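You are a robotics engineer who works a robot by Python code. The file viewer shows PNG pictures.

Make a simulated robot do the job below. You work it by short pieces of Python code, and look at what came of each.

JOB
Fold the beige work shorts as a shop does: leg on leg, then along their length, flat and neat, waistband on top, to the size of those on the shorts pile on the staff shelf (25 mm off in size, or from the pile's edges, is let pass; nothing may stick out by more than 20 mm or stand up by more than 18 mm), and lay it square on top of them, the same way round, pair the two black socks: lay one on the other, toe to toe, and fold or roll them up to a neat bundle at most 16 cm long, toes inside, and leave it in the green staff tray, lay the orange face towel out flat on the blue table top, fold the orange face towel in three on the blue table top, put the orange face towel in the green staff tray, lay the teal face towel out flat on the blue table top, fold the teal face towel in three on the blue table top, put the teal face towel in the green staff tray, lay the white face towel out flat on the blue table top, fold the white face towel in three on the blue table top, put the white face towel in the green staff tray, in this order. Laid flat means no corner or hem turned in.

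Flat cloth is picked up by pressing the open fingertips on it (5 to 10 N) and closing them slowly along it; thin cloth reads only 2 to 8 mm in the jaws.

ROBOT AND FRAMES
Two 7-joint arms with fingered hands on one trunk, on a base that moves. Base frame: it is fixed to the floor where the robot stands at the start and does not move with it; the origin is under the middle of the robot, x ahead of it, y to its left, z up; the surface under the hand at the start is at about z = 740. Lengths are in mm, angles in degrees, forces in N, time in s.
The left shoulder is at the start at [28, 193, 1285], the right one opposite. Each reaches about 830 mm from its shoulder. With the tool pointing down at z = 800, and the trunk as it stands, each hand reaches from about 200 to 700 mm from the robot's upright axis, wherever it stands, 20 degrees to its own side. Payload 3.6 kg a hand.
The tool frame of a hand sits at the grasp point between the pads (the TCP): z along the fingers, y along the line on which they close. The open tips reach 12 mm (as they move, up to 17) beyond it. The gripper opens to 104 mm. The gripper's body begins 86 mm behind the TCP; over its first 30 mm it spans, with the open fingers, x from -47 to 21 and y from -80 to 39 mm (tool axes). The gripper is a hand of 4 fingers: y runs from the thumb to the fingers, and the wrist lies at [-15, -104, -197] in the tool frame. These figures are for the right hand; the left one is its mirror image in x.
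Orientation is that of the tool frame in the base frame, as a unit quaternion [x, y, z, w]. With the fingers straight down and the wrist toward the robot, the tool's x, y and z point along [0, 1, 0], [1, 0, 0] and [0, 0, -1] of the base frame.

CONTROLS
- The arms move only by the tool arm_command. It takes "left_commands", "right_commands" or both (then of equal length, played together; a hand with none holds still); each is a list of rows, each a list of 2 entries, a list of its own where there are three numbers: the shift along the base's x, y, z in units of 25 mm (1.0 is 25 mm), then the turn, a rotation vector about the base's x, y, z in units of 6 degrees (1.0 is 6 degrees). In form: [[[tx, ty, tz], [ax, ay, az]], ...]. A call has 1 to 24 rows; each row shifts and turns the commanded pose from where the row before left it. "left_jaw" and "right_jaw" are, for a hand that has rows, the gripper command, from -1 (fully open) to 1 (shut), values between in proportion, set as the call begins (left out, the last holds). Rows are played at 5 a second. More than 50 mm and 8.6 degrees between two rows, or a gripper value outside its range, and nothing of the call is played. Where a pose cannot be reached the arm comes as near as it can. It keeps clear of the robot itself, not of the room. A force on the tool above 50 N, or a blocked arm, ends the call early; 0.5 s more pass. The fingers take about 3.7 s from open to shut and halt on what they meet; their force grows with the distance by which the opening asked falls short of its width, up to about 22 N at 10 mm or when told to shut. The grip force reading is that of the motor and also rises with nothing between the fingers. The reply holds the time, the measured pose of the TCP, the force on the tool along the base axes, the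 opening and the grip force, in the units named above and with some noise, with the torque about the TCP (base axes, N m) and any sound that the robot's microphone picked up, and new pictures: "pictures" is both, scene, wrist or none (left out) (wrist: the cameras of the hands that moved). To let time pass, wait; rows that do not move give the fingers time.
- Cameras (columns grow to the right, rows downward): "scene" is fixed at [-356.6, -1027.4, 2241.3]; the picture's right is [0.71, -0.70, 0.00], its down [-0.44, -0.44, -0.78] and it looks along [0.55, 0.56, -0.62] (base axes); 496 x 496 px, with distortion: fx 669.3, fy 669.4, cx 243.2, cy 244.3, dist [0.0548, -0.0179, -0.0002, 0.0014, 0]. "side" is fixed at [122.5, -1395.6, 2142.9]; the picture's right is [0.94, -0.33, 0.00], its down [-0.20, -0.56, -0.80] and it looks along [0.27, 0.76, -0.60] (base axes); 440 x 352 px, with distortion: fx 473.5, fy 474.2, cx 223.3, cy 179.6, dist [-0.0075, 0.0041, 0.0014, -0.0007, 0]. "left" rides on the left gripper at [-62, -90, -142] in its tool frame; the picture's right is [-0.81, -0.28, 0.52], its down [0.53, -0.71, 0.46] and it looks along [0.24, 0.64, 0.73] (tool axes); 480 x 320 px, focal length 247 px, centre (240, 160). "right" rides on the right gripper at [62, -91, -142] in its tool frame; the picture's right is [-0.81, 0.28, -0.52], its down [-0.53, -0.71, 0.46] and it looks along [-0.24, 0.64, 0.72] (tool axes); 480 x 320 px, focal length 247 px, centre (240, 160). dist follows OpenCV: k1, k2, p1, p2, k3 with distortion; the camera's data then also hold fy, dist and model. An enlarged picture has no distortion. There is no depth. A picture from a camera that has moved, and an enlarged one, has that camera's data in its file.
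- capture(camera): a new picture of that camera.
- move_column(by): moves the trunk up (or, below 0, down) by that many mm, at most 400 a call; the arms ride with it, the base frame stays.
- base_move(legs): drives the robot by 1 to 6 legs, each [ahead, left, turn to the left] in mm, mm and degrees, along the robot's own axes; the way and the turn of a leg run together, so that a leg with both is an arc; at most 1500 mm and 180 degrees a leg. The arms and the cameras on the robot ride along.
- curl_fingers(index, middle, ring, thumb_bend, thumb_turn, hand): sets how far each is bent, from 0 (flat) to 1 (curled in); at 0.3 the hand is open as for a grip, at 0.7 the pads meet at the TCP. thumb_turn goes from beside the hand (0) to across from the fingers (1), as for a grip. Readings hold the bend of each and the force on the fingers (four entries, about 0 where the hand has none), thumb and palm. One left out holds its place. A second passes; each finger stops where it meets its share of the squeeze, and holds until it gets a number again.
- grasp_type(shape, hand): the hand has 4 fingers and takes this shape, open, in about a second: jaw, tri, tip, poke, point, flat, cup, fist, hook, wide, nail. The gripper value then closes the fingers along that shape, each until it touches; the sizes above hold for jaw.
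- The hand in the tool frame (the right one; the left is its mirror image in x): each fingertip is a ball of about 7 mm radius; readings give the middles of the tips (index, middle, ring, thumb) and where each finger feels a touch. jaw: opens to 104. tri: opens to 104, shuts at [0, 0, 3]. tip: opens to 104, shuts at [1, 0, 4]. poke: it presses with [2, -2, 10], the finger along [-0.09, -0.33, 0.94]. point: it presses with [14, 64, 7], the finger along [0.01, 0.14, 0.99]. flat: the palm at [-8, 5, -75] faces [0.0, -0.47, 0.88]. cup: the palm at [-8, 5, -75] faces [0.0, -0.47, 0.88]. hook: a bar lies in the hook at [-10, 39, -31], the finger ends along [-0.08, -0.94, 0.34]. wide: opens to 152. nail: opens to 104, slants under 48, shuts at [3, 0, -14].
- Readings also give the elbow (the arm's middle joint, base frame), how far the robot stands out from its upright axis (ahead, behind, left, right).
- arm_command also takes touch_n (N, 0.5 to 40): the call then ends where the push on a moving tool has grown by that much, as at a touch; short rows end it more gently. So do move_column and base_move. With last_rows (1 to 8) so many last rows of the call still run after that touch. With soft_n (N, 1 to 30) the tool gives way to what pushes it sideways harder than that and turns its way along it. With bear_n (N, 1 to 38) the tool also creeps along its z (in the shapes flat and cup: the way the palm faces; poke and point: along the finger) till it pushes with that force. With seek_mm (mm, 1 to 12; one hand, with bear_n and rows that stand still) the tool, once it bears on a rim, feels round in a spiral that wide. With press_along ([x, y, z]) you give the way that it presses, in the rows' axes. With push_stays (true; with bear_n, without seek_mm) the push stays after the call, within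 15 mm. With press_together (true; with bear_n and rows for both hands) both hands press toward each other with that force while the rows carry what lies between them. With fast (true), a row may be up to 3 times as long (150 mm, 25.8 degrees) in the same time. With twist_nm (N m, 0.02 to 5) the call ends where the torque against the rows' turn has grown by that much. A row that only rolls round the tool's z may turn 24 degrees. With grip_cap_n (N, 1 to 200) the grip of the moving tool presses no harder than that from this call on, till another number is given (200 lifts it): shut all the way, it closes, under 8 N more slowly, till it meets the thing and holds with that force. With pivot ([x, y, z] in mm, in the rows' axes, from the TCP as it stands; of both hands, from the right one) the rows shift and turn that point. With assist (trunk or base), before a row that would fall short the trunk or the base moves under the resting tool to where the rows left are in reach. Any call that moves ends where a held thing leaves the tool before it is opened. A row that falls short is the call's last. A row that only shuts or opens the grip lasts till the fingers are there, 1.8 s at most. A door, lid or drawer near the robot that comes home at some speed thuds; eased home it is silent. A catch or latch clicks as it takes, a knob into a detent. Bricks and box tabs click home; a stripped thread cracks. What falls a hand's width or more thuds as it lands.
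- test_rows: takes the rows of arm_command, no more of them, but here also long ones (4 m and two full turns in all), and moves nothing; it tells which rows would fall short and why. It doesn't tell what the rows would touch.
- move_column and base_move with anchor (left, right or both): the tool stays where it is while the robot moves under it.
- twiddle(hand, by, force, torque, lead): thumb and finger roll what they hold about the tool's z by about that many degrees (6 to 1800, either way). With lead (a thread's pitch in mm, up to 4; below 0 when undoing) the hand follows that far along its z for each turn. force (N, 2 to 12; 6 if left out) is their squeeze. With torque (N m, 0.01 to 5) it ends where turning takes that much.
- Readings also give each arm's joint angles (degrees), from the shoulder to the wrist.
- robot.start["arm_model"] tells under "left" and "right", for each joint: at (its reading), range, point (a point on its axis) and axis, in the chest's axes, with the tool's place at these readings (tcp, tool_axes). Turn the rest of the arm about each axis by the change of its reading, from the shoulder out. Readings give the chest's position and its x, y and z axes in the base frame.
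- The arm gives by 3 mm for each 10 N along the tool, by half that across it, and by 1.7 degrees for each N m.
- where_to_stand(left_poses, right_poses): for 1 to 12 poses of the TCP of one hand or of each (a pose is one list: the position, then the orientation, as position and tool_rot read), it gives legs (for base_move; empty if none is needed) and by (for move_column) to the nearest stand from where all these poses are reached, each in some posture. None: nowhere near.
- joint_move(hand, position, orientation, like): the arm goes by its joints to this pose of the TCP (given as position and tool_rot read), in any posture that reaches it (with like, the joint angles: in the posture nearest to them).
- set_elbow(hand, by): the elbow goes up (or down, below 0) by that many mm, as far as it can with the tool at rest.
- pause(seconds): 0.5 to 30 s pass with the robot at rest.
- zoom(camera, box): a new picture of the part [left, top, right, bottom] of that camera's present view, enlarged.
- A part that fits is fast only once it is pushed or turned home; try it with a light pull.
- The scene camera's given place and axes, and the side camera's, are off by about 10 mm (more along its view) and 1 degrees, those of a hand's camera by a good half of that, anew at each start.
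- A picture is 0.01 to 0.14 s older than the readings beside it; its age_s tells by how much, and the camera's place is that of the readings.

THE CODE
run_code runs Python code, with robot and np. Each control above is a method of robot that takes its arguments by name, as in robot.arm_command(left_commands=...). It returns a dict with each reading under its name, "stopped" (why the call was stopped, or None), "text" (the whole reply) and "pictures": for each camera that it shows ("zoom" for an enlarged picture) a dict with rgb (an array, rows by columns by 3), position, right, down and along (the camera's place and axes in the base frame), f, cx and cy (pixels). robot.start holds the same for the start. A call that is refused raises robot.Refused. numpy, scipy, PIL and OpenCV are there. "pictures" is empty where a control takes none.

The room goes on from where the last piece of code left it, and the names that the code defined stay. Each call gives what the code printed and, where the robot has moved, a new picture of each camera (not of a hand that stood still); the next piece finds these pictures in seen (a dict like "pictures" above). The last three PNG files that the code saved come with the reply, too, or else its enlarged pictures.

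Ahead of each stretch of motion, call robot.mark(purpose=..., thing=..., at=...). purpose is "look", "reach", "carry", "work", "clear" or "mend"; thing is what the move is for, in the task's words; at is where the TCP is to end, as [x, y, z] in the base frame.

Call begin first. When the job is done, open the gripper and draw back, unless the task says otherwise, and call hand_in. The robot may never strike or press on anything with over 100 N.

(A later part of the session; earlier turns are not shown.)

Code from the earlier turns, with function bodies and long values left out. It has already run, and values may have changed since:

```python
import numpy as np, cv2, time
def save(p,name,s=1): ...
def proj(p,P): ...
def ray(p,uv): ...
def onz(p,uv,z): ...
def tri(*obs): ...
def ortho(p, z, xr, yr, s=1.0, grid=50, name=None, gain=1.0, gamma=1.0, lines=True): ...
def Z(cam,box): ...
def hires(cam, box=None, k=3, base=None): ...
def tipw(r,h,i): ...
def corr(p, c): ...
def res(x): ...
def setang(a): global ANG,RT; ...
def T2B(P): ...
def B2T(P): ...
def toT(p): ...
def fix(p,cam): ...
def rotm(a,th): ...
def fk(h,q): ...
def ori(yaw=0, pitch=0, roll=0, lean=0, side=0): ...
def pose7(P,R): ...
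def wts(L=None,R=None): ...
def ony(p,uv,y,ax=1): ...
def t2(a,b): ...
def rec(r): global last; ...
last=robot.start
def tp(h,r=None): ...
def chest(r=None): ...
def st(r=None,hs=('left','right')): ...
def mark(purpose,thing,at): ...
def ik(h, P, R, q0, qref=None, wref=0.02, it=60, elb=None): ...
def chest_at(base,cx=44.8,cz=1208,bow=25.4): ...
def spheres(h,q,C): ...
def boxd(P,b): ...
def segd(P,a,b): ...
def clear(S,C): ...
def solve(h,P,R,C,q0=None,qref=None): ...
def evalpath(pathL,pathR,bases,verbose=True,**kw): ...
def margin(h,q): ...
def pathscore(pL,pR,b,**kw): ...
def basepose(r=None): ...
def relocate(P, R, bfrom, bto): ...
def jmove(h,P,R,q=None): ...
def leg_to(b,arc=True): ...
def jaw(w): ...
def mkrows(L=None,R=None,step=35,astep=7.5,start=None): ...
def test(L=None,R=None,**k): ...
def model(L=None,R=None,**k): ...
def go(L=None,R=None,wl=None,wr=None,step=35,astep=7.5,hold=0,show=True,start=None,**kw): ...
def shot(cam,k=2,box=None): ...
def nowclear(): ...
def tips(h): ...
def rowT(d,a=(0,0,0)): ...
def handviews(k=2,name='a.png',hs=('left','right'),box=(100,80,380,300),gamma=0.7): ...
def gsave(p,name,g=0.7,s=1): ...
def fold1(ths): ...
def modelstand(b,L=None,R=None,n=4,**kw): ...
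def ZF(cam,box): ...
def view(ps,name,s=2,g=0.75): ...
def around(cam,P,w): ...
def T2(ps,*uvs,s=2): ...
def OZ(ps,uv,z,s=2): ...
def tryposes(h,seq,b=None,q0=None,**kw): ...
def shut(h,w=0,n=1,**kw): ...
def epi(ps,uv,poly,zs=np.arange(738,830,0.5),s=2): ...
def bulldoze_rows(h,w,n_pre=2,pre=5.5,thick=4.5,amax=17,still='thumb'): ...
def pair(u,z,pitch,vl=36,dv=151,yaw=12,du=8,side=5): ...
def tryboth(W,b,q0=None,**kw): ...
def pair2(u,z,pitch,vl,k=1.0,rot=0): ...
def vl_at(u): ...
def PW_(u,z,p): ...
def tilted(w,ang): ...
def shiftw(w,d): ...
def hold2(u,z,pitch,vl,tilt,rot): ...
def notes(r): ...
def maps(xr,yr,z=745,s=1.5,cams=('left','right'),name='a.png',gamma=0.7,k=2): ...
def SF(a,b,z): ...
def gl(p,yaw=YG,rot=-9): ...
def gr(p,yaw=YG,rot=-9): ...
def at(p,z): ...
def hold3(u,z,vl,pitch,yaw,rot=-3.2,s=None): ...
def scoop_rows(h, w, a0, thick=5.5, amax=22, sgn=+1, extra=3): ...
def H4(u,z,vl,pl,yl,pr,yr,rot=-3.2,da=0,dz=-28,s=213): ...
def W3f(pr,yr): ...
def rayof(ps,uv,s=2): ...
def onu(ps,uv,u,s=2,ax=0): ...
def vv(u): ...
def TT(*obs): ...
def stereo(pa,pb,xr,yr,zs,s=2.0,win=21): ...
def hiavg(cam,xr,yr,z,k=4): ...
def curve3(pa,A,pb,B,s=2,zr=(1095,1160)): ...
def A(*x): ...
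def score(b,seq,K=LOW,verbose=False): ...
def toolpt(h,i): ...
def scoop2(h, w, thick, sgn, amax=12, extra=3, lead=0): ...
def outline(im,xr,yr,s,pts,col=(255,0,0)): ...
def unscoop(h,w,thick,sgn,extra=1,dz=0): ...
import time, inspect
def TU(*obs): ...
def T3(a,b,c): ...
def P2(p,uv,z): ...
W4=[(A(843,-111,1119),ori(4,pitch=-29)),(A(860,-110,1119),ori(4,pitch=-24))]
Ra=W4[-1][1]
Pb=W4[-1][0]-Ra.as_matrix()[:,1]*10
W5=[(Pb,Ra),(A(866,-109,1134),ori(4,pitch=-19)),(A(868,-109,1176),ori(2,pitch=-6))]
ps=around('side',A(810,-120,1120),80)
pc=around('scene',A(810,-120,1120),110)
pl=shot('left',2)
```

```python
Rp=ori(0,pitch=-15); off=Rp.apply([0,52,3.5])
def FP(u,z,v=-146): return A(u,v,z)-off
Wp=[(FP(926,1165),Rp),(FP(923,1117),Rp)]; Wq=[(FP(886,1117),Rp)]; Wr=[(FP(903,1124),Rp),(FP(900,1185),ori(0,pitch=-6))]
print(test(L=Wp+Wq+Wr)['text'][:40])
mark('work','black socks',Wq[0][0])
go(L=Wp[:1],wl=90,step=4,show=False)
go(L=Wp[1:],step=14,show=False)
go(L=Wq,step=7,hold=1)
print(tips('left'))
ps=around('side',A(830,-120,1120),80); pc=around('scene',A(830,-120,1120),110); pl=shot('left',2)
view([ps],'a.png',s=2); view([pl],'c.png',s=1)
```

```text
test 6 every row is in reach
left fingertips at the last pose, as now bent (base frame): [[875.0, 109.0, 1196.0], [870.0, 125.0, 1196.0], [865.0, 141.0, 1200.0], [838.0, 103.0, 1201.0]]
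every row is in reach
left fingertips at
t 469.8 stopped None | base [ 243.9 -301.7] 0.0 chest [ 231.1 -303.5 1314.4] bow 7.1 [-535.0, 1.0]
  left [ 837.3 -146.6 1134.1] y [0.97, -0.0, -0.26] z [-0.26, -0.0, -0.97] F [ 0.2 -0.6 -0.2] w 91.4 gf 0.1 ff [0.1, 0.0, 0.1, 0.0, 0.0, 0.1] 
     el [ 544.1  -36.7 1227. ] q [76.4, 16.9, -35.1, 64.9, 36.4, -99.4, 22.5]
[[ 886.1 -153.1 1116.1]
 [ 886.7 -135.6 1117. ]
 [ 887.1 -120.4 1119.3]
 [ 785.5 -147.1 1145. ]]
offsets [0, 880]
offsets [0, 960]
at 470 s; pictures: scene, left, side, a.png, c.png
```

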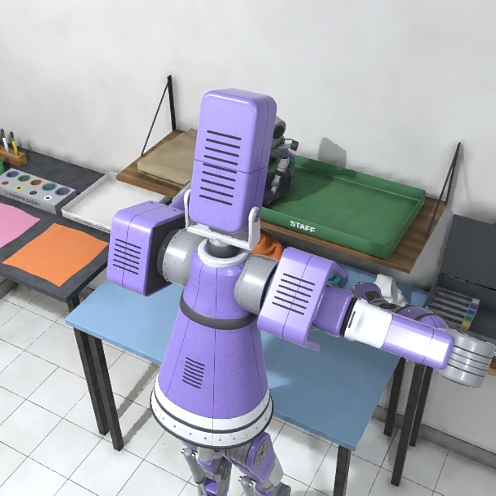

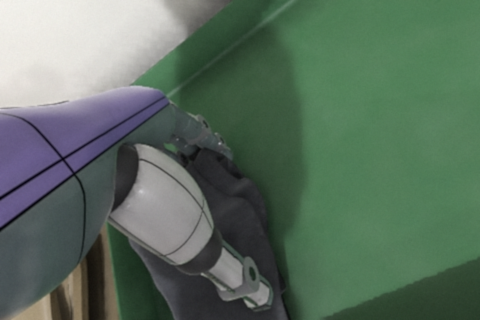

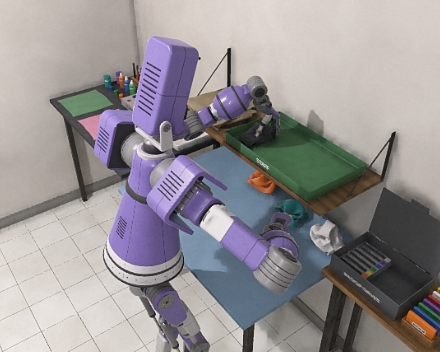

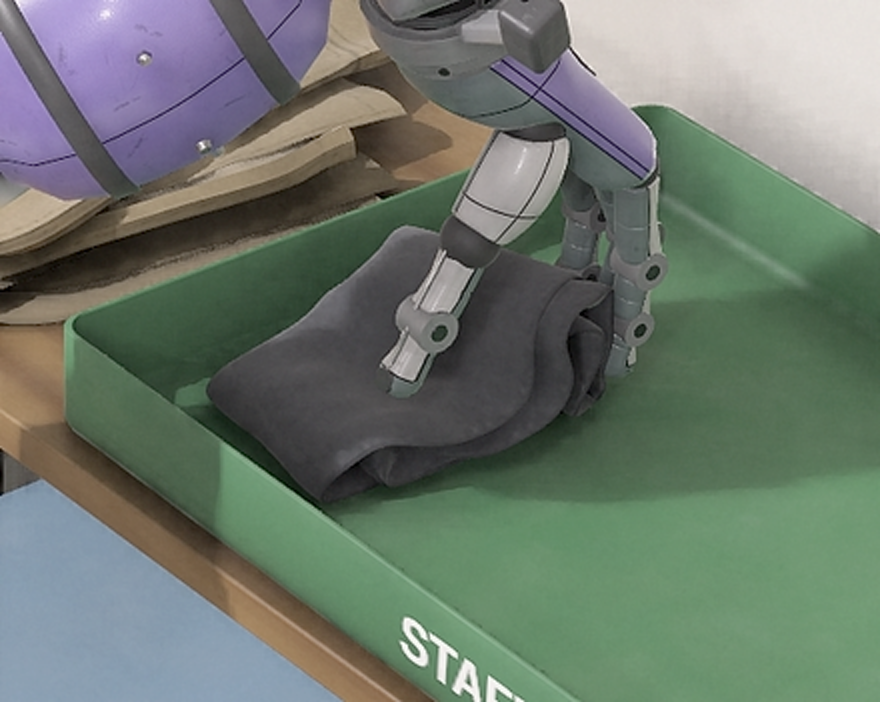

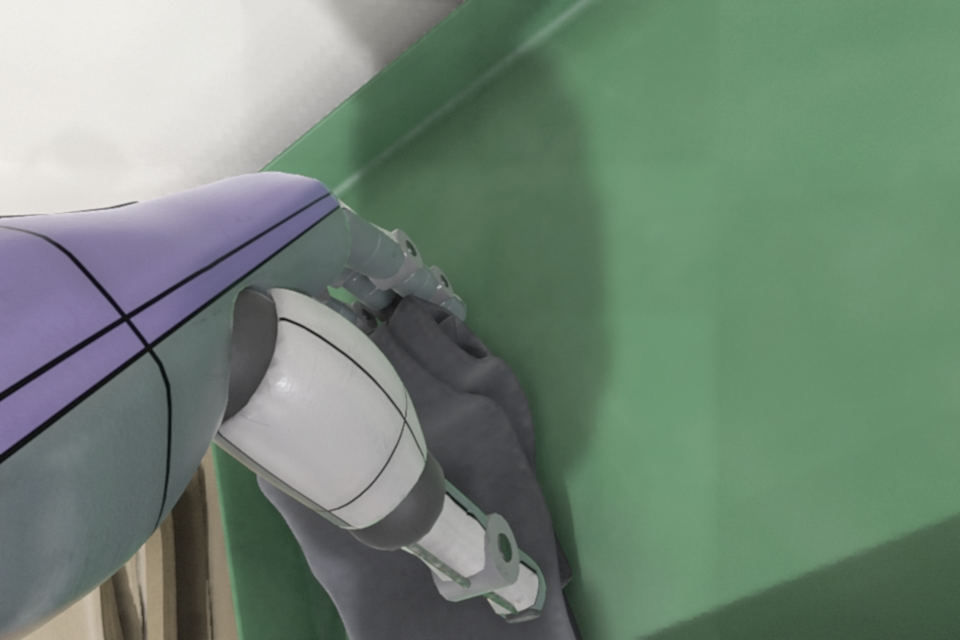

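```python
mark('clear','black socks',A(830,-140,1215))
go(L=[(FP(902,1124),Rp),(FP(902,1180),ori(0,pitch=-10)),(A(830,-140,1215),ori(0,pitch=0))],step=16,show=False)
ps=around('side',A(830,-120,1120),80); pc=around('scene',A(830,-120,1120),110); pl=shot('left',2)
view([ps],'a.png',s=2); view([pc],'b.png',s=2); view([pl],'c.png',s=1)
```

```text
offsets [0, 880]
offsets [0, 992]
offsets [0, 960]
at 472 s; pictures: scene, left, side, a.png, b.png, c.png
```

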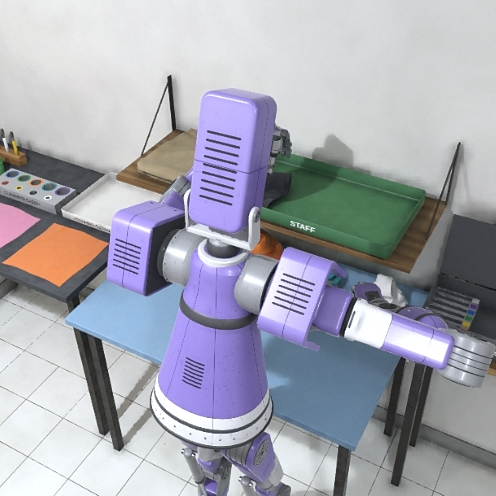

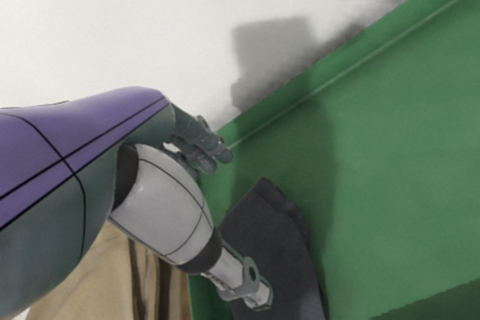

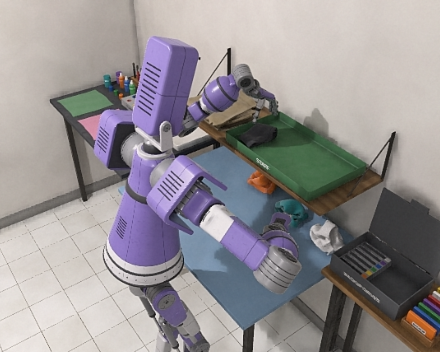

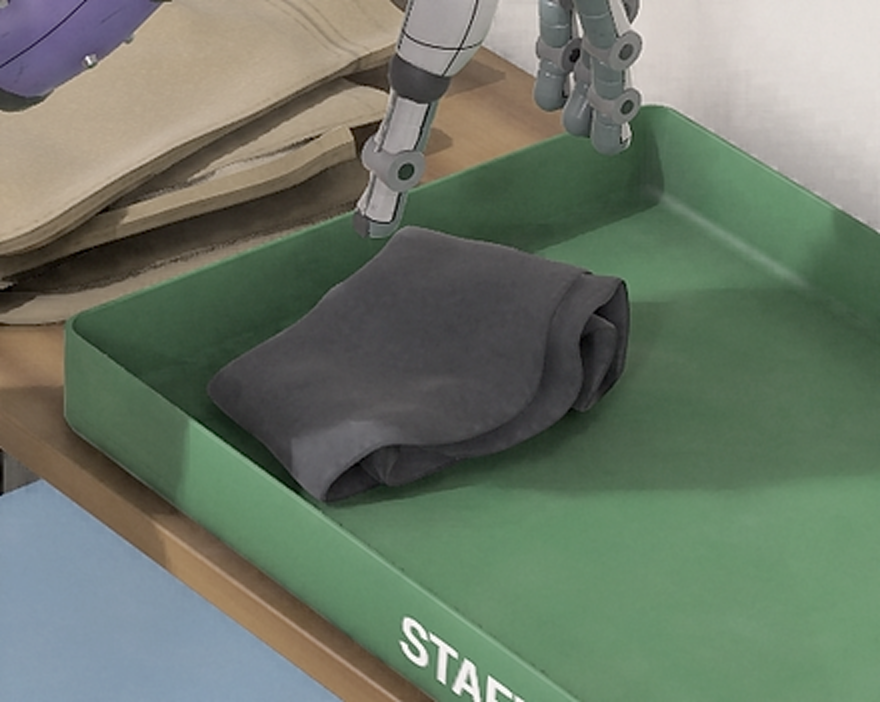

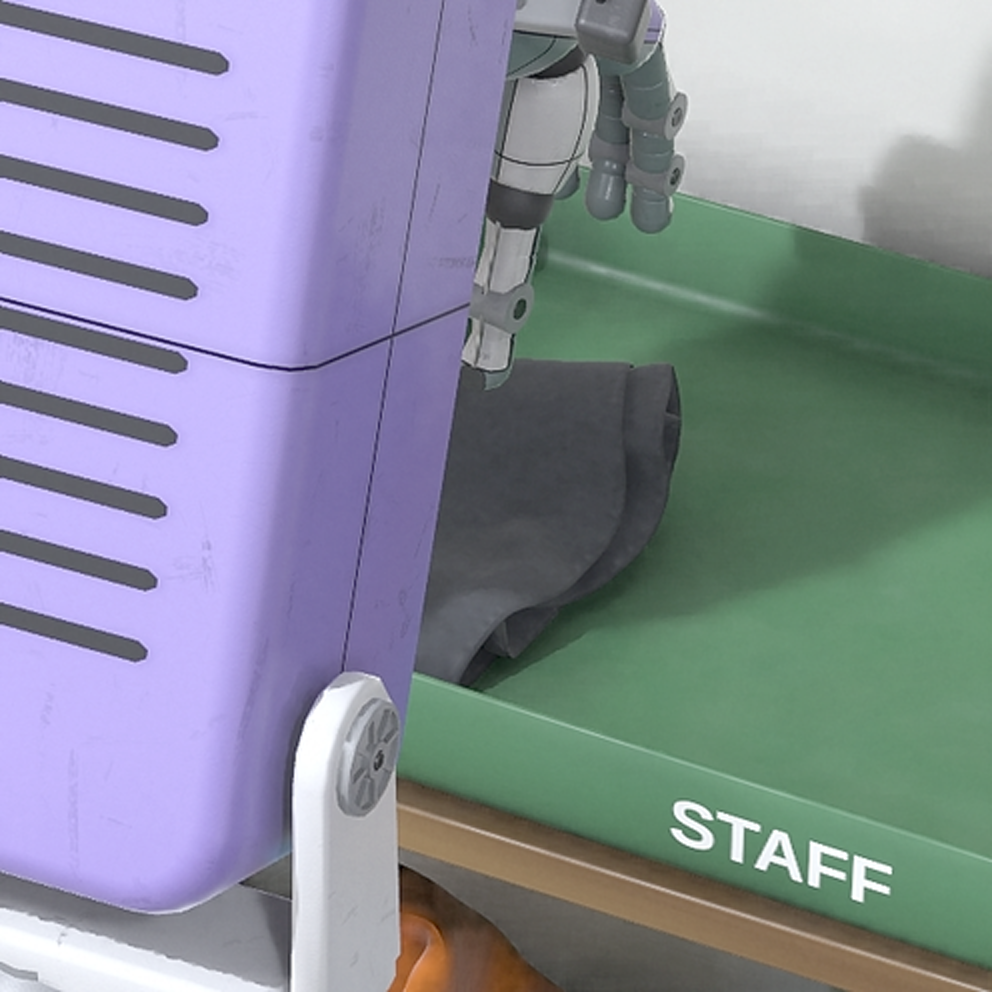

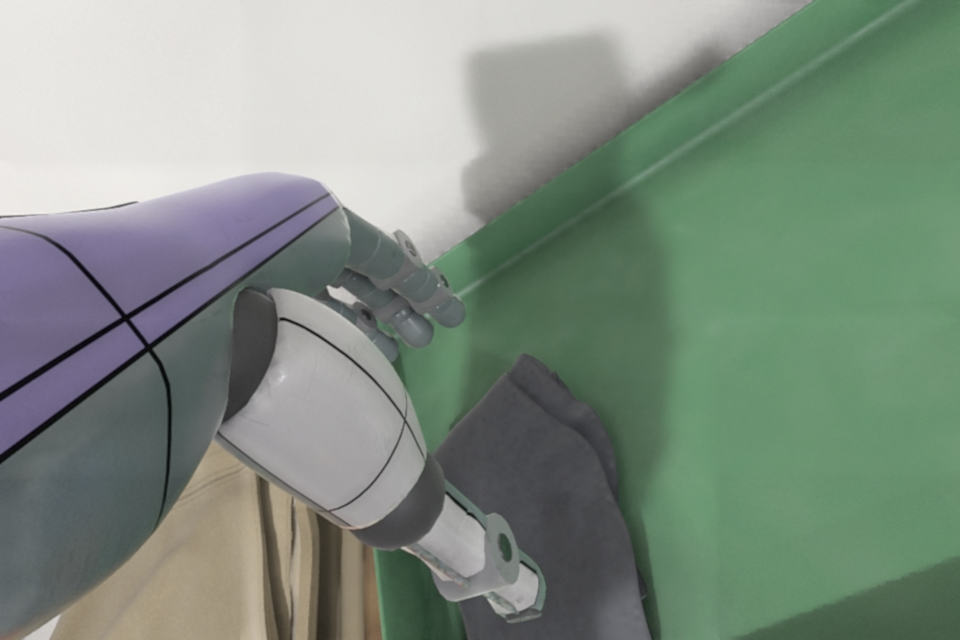

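```python
print('front R top',TU((ps,(625/2,280/2)),(pl,(525,354)),(pc,(673/2,366/2))))
print('front R bottom',TU((ps,(627/2,352/2)),(pl,(557,373))))
print('crease R',P2(ps,(328,500),1096),'crease L',P2(ps,(208,392),1112))
for z in (1130,1140): print('front L',P2(ps,(403,228),z))
print(TU((ps,(388/2,484/2)),(pc,(512/2,657/2))))
```

```text
front R top (array([ 895.4, -148.6, 1143.6]), array([1. , 0.9, 1.4]))
front R bottom (array([ 893.1, -154. , 1116.1]), array([0.2, 0.2]))
crease R [ 757. -142. 1096.] crease L [ 752.  -76. 1112.]
front L [ 869.  -49. 1130.]
front L [ 858.  -62. 1140.]
(array([ 780.7, -148.2, 1096.5]), array([0.6, 0.6]))
at 472 s; pictures: none, as the robot has not moved
```

```python
Rt=ori(-8,pitch=27); offt=Rt.apply([0,-53,2])
def TP_(u,z,v=-86): return A(u,v,z)-offt
Wt=[(TP_(738,1160),Rt),(TP_(737,1104),Rt)]; Wu=[(TP_(776,1104,-92),Rt)]; Wv=[(TP_(756,1112,-89),Rt),(TP_(745,1175),Rt)]
tryposes('left',Wt+Wu+Wv)
print(np.round(onz(pl,(375,560),1132)),np.round(onz(ps,(66/2,325/2),1132)),np.round(onz(ps,(325/2,505/2),1132)))
pb=around('side',A(730,-90,1110),74); view([pb],'a.png',s=2)
print(np.round(proj(pb,A(737,-86,1104))*2),np.round(proj(pb,A(737,-86,1132))*2))
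```

```text
left [784.0, -92.0, 1186.0] e 0 [44, 38, -16, 118, 30, -76, 24] (('tray', 7, 92), 183) el [ 424.    72.5 1125.8]
   left [783.0, -92.0, 1130.0] e 0 [35, 36, -15, 117, 26, -68, 23] (('tray', 7, 36), 164) el [ 394.7   66.9 1097.6]
   left [822.0, -98.0, 1130.0] e 0 [40, 31, -17, 108, 25, -66, 19] (('tray', 7, 36), 168) el [ 422.8   44.5 1100.8]
   left [802.0, -95.0, 1138.0] e 0 [38, 34, -16, 113, 26, -69, 21] (('tray', 7, 44), 168) el [ 412.6   55.4 1101. ]
   left [791.0, -92.0, 1201.0] e 0 [47, 36, -16, 116, 31, -78, 23] (('tray', 7, 107), 187) el [ 436.2   67.8 1133. ]

[ 840.  -23. 1132.] [ 719.  -31. 1132.] [ 719. -186. 1132.]
offsets [0, 880]
[457. 365.] [458. 296.]
at 472 s; pictures: a.png
```

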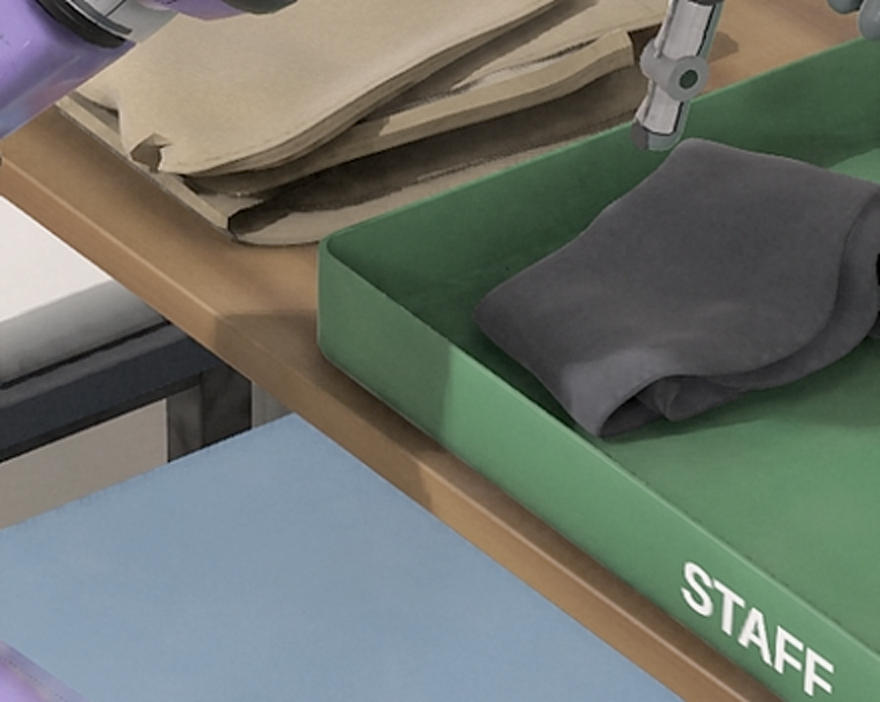

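```python
Rt=ori(-8,pitch=23); offt=Rt.apply([0,-53,2])
mark('work','black socks',TP_(778,1106,-92))
go(L=[(TP_(741,1155),Rt)],step=16,show=False)
r=go(L=[(TP_(740,1106),Rt)],step=10,show=False,touch_n=4); print(tips('left'))
if not r['stopped']:
    go(L=[(TP_(778,1106,-92),Rt)],step=8,hold=1,show=False); print(tips('left'))
    pa=around('side',A(830,-120,1120),80)
    mark('clear','black socks',TP_(745,1185))
    go(L=[(TP_(755,1114,-89),Rt),(TP_(742,1185),Rt)],step=16)
ps=around('side',A(830,-120,1120),80); pc=around('scene',A(830,-120,1120),110); pl=shot('left',2)
view([pa],'b.png',s=2); view([ps],'a.png',s=2); view([pl],'c.png',s=1)
```

```text
[[ 836.4 -105.6 1143.7]
 [ 838.6  -88.3 1144.9]
 [ 839.6  -73.  1147. ]
 [ 740.8  -86.4 1104.9]]
[[ 874.  -111.8 1144.5]
 [ 876.2  -94.4 1145.6]
 [ 877.2  -79.2 1147.8]
 [ 778.3  -92.5 1106. ]]
t 478.9 stopped None | base [ 243.9 -301.7] 0.0 chest [ 231.2 -303.6 1314.5] bow 7.2 [-535.0, 1.0]
  left [ 789.2  -93.  1207.4] y [0.91, -0.13, 0.39] z [0.39, -0.05, -0.92] F [0.7 0.3 0.6] w 91.4 gf 0.1 ff [0.1, 0.0, 0.1, 0.0, 0.1, 0.0] 
     el [ 446.2   81.1 1159. ] q [52.7, 40.0, -21.1, 114.6, 35.3, -80.4, 26.5]
offsets [0, 880]
offsets [0, 880]
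offsets [0, 960]
at 479 s; pictures: scene, left, side, b.png, a.png, c.png
```

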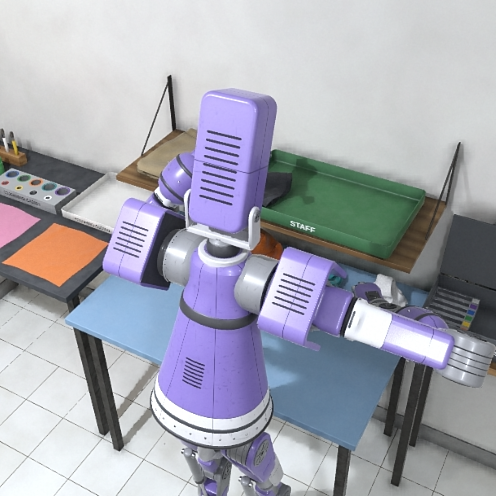

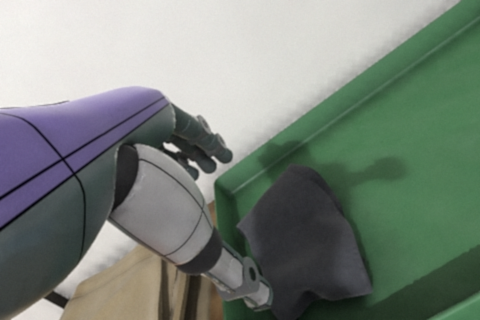

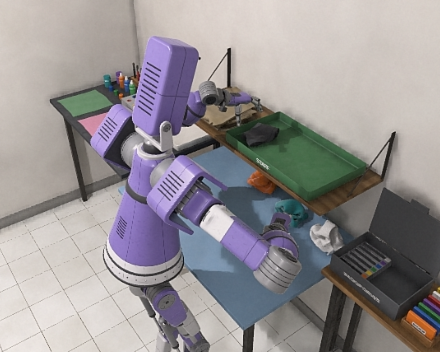

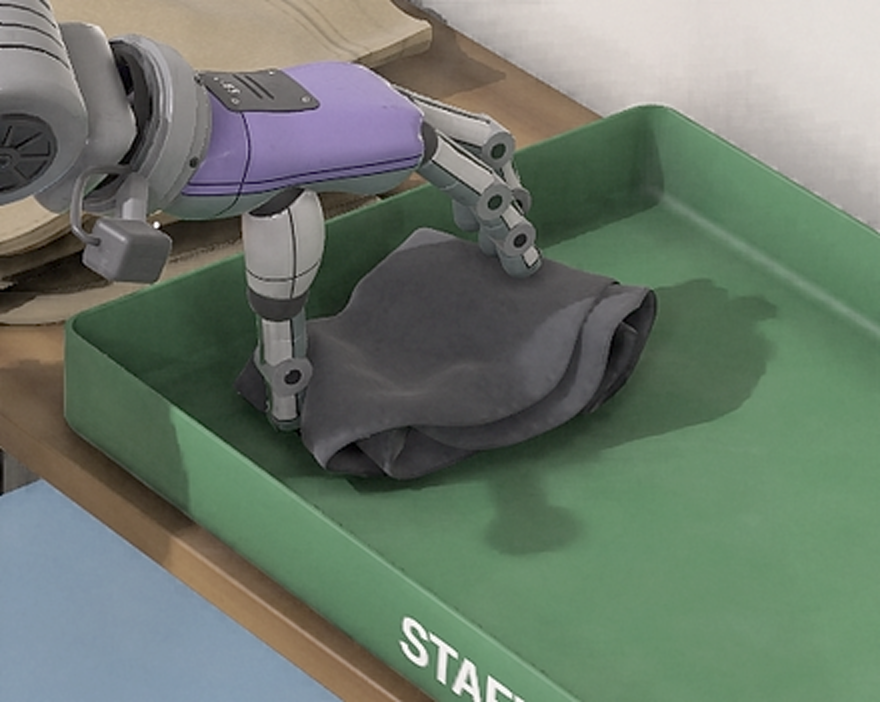

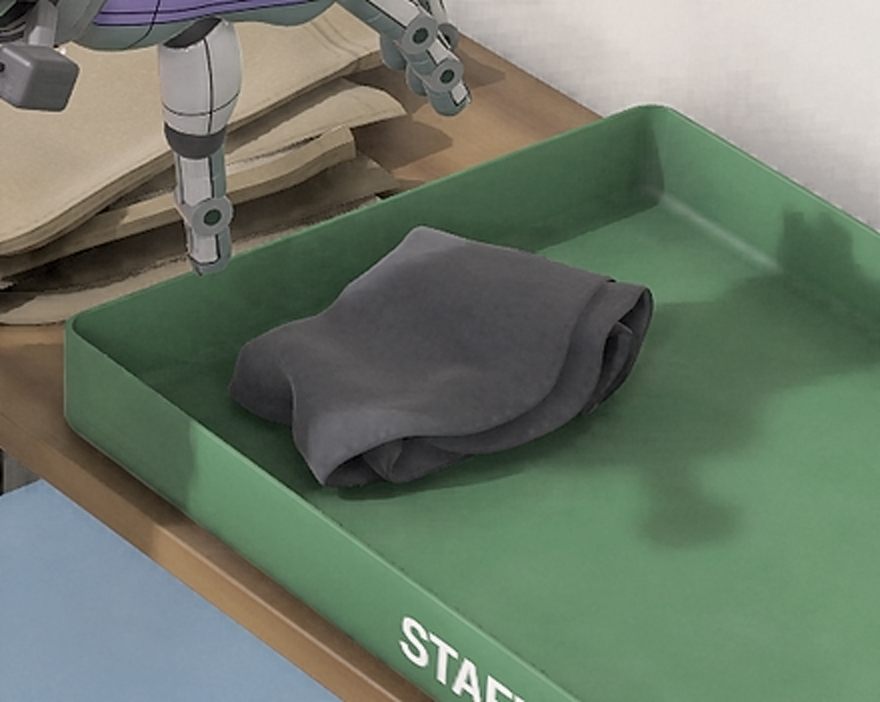

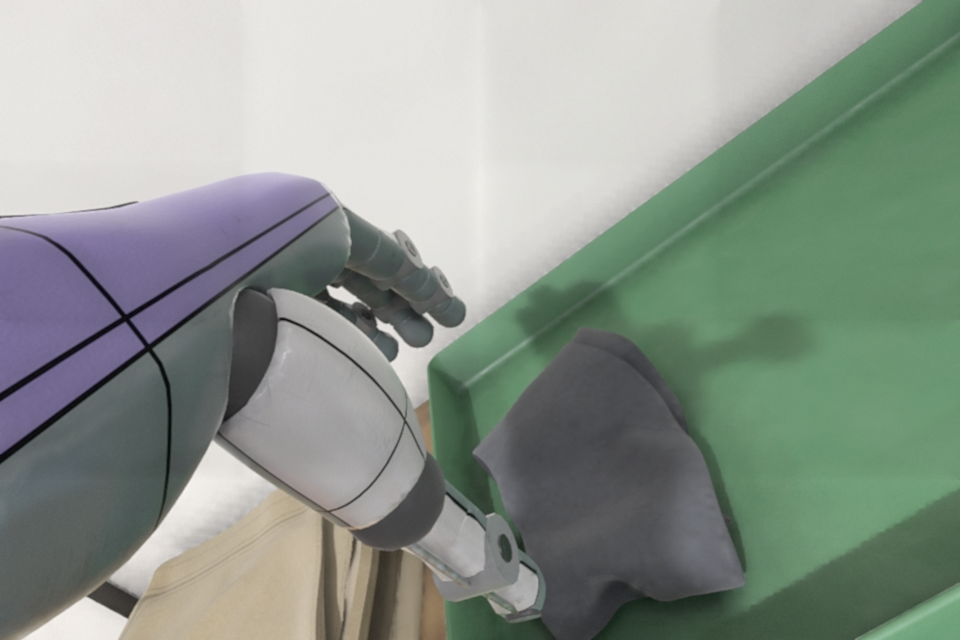

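```python
a=TU((ps,(651/2,289/2)),(pl,(612,333))); print('front R top',a)
print('front R (upper sock edge)',TU((ps,(612/2,280/2)),(pl,(580,329))))
print('front L',TU((ps,(422/2,227/2)),(pl,(474,453))))
print('crease R',TU((ps,(325/2,484/2)),(pl,(744,583))))
print('crease L',P2(ps,(231,393),1105),P2(ps,(231,393),1112),np.round(onz(pl,(575,645),1110)))
view([pc],'a.png',s=2); ortho(pl,1125,(720,940),(-220,-20),s=3,name='b.png',gamma=0.7);
```

```text
front R top (array([ 896.1, -158.6, 1139.3]), array([5.1, 5.1]))
front R (upper sock edge) (array([ 890.9, -146.1, 1148. ]), array([3., 3.]))
front L (array([ 874.7,  -54.9, 1133.1]), array([1.9, 1.9]))
crease R (array([ 761.7, -135.1, 1098.1]), array([0.3, 0.3]))
crease L [ 766.  -73. 1105.] [ 759.  -82. 1112.] [ 768.  -67. 1110.]
offsets [0, 992]
at 479 s; pictures: a.png, b.png
```

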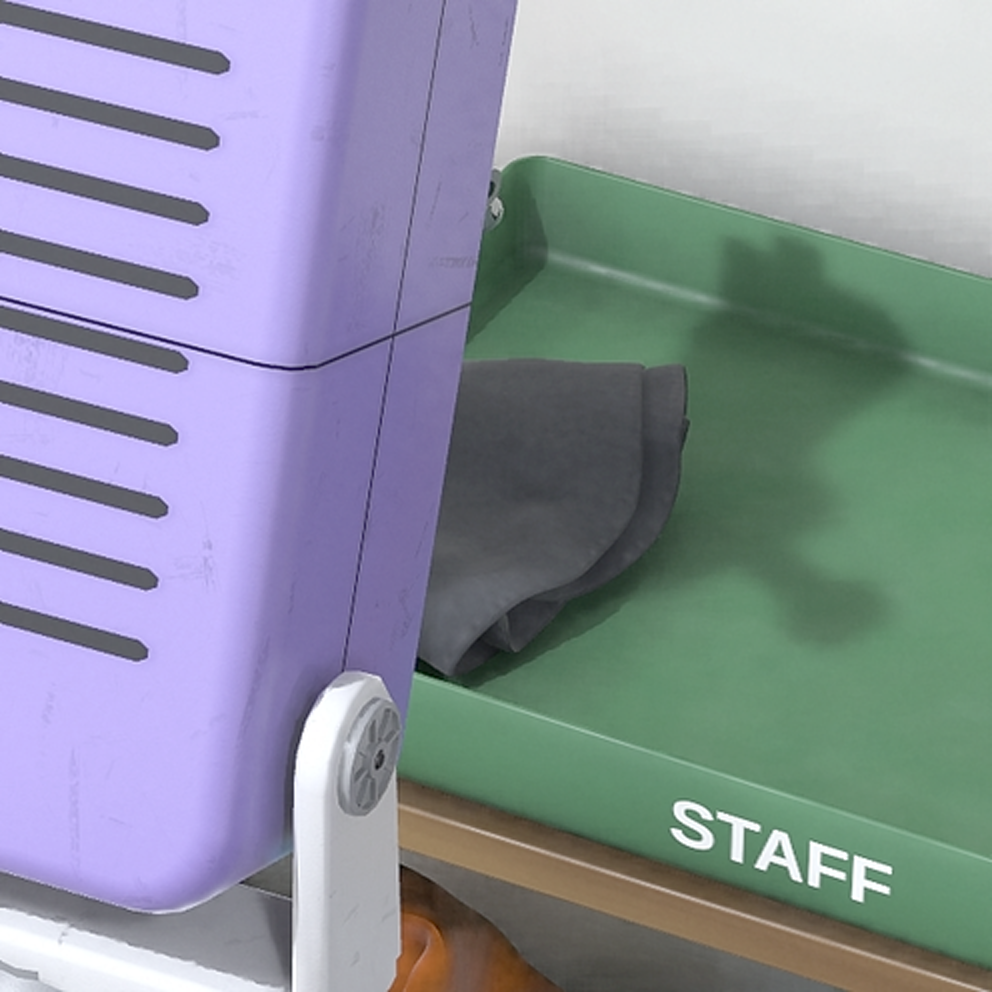

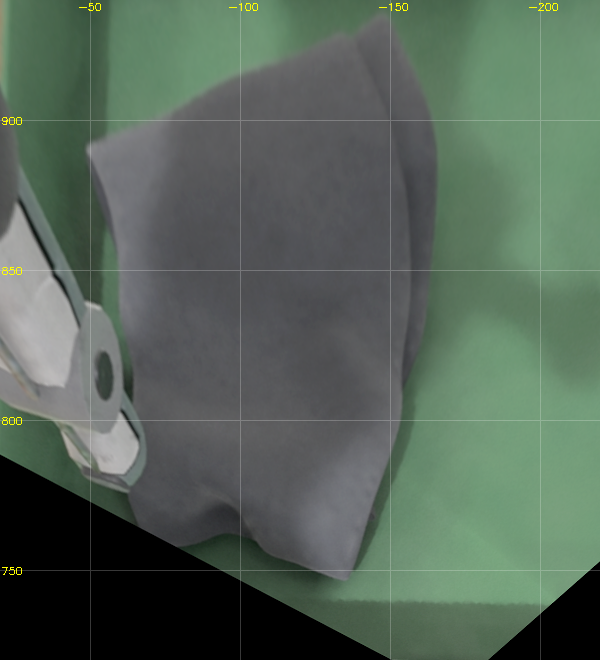

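```python
print('front R top',TT((ps,(651,289)),(pc,(684,366))))
O=A(955,-25,780)
po1=around('side',O,74); po2=around('right',O,80); po3=around('scene',O,83)
view([po1],'a.png',s=2); view([po2],'b.png',s=2); view([po3],'c.png',s=2); print(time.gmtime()[3:5])
```

```text
front R top (array([ 909.5, -146.8, 1134.2]), array([0.4, 0.4]))
offsets [0, 880]
offsets [0, 960]
offsets [0, 992]
(11, 3)
at 479 s; pictures: a.png, b.png, c.png
```

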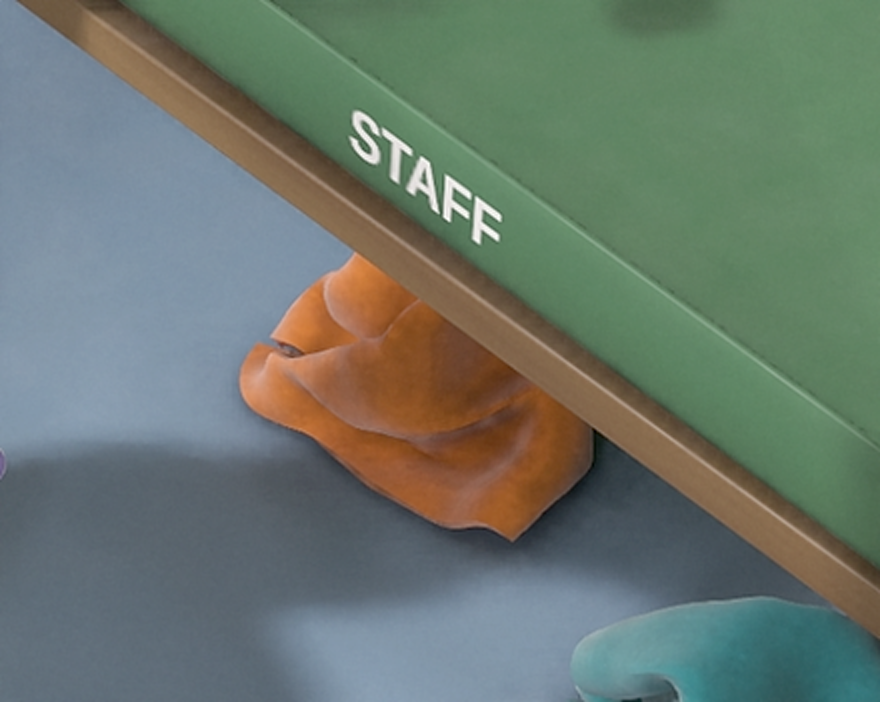

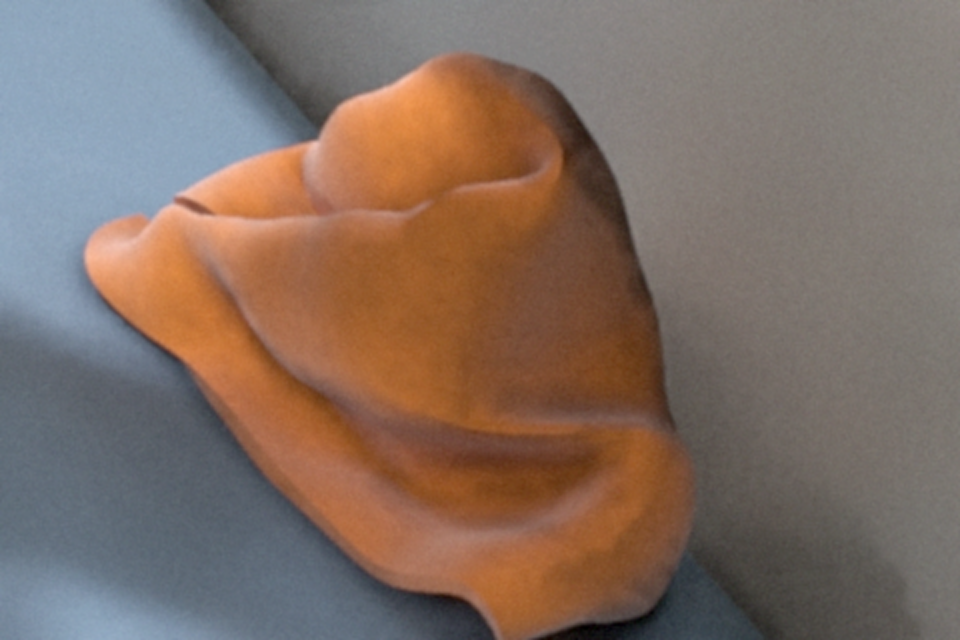

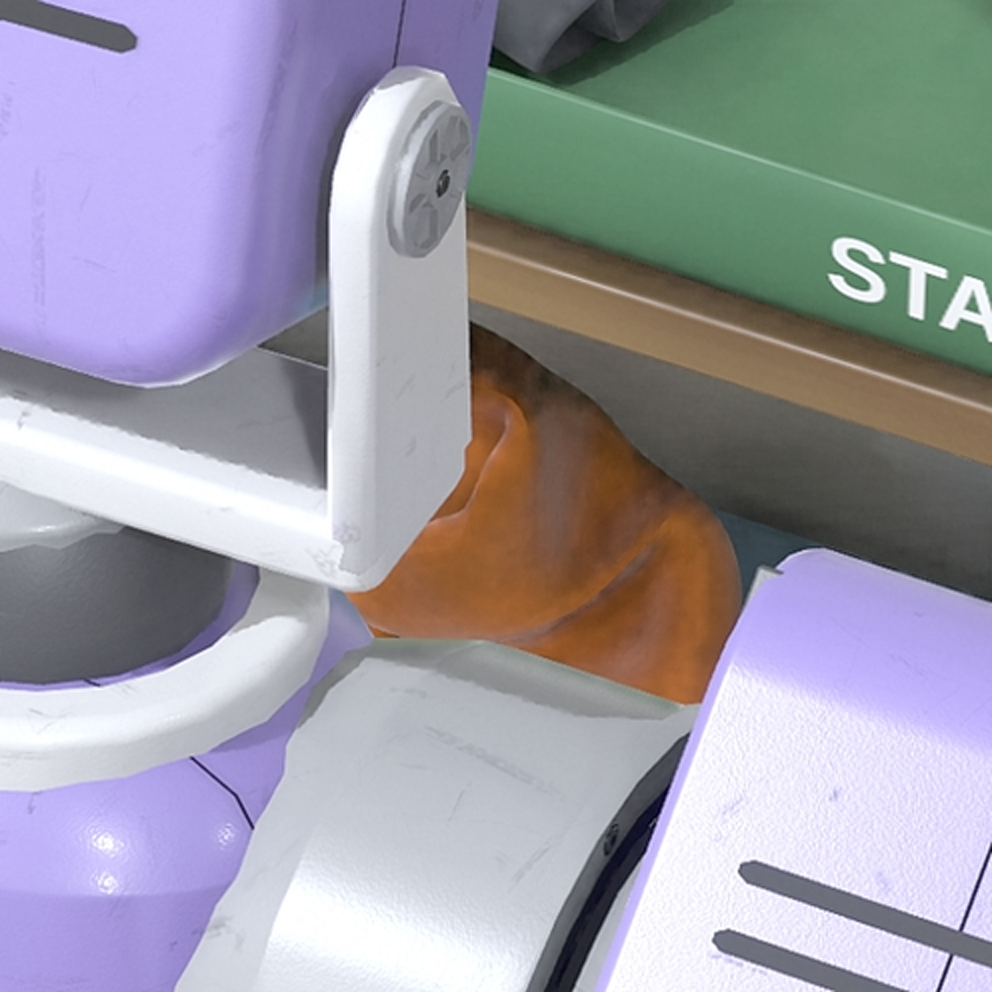

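```python
mark('work','black socks',FP(864,1099,-137))
go(L=[(FP(900,1185,-125),ori(0,pitch=-2)),(FP(929,1150,-137),Rp),(FP(928,1108,-137),Rp)],step=22,show=False)
r=go(L=[(FP(928,1094,-137),Rp)],step=3,show=False,touch_n=1.5); t=tips('left'); print(t, last['left_force on the tool'] if 'left_force on the tool' in last else '')
st(hs=['left'])
ps=around('side',A(830,-120,1120),80); view([ps],'a.png',s=2)
```

```text
['left_touch: [-, [8.0, 53.4, 12.0], -, -]', "stopped in row 4 (left hand): the force on the tool changed by as much as was asked; the commanded pose now lies on the row's line, as far along as the tool got"]
[[ 927.8 -143.1 1101.2]
 [ 928.5 -125.6 1102.2]
 [ 929.  -110.4 1104.5]
 [ 827.1 -136.7 1129.8]] 
t 482.3 stopped stopped in row 4 (left hand): the force on the tool changed by as much as was asked; the commanded pose now lies on the row's line, as far along as the tool got | base [ 243.9 -301.7] 0.0 chest [ 231.1 -303.5 1314.4] bow 7.2 [-535.0, 1.0]
  left [ 879.  -136.5 1119.1] y [0.97, -0.0, -0.25] z [-0.25, 0.0, -0.97] F [-0.1  0.   1.3] w 91.6 gf 0.2 ff [0.0, 2.0, 0.0, 0.0, 0.0, 0.1] 
     el [ 555.8  -63.3 1257. ] q [82.6, 12.1, -36.4, 44.4, 35.3, -88.8, 14.8]
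offsets [0, 880]
at 482 s; pictures: scene, left, side, a.png
```

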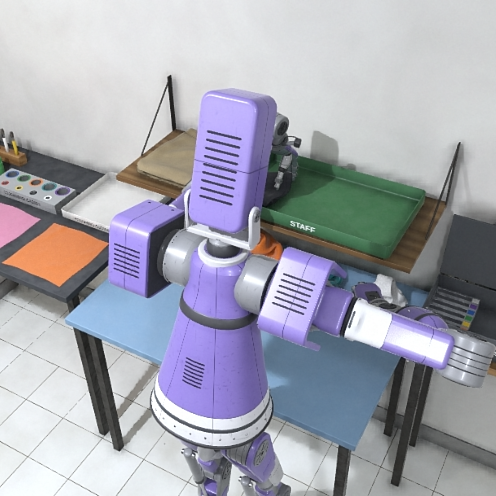

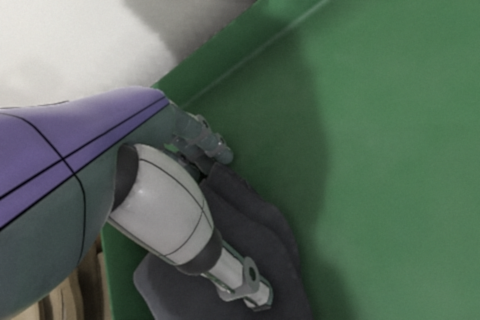

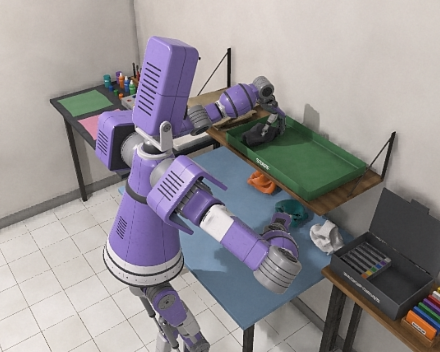

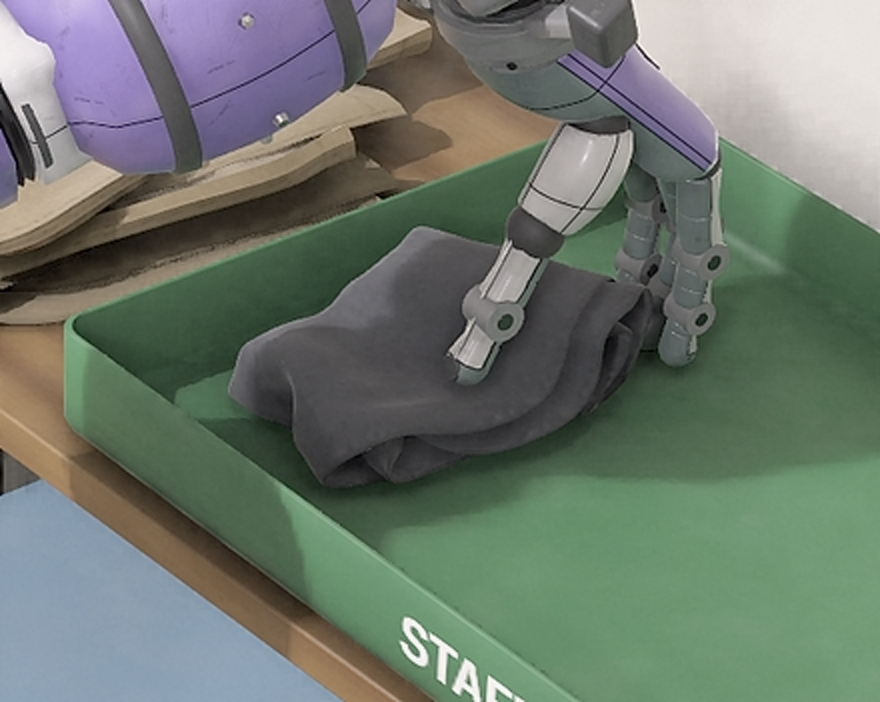

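```python
Rp=ori(0,pitch=-20); off=Rp.apply([0,52,3.5])
go(L=[(FP(912,1103.4,-137),Rp),(FP(866,1103.4,-137),Rp)],step=8,hold=1,show=False); print(tips('left'))
pa=around('side',A(830,-120,1120),80)
mark('clear','black socks',A(790,-110,1215))
go(L=[(FP(888,1108,-137),Rp),(FP(897,1165,-137),ori(0,pitch=-14)),(A(800,-115,1215),ori(0,pitch=10))],step=18)
ps=around('side',A(830,-120,1120),80); pc=around('scene',A(830,-120,1120),110); pl=shot('left',2)
view([pc],'b.png',s=2); view([ps],'a.png',s=2); view([pl],'c.png',s=1)
```

```text
[[ 864.7 -143.6 1101.7]
 [ 865.3 -126.1 1102.6]
 [ 866.  -110.9 1104.9]
 [ 767.1 -137.7 1139.7]]
t 486.4 stopped None | base [ 243.9 -301.7] 0.0 chest [ 231.  -303.4 1314.4] bow 7.2 [-535.0, 1.0]
  left [ 800.4 -114.7 1214.9] y [0.98, 0.0, 0.18] z [0.18, 0.0, -0.98] F [0.5 0.5 0. ] w 91.6 gf 0.0 ff [0.0, 0.0, 0.1, 0.0, 0.0, 0.0] 
     el [ 501.4   36.  1193. ] q [66.4, 30.6, -28.3, 103.0, 32.7, -98.2, 31.3]
offsets [0, 992]
offsets [0, 880]
offsets [0, 960]
at 486 s; pictures: scene, left, side, b.png, a.png, c.png
```

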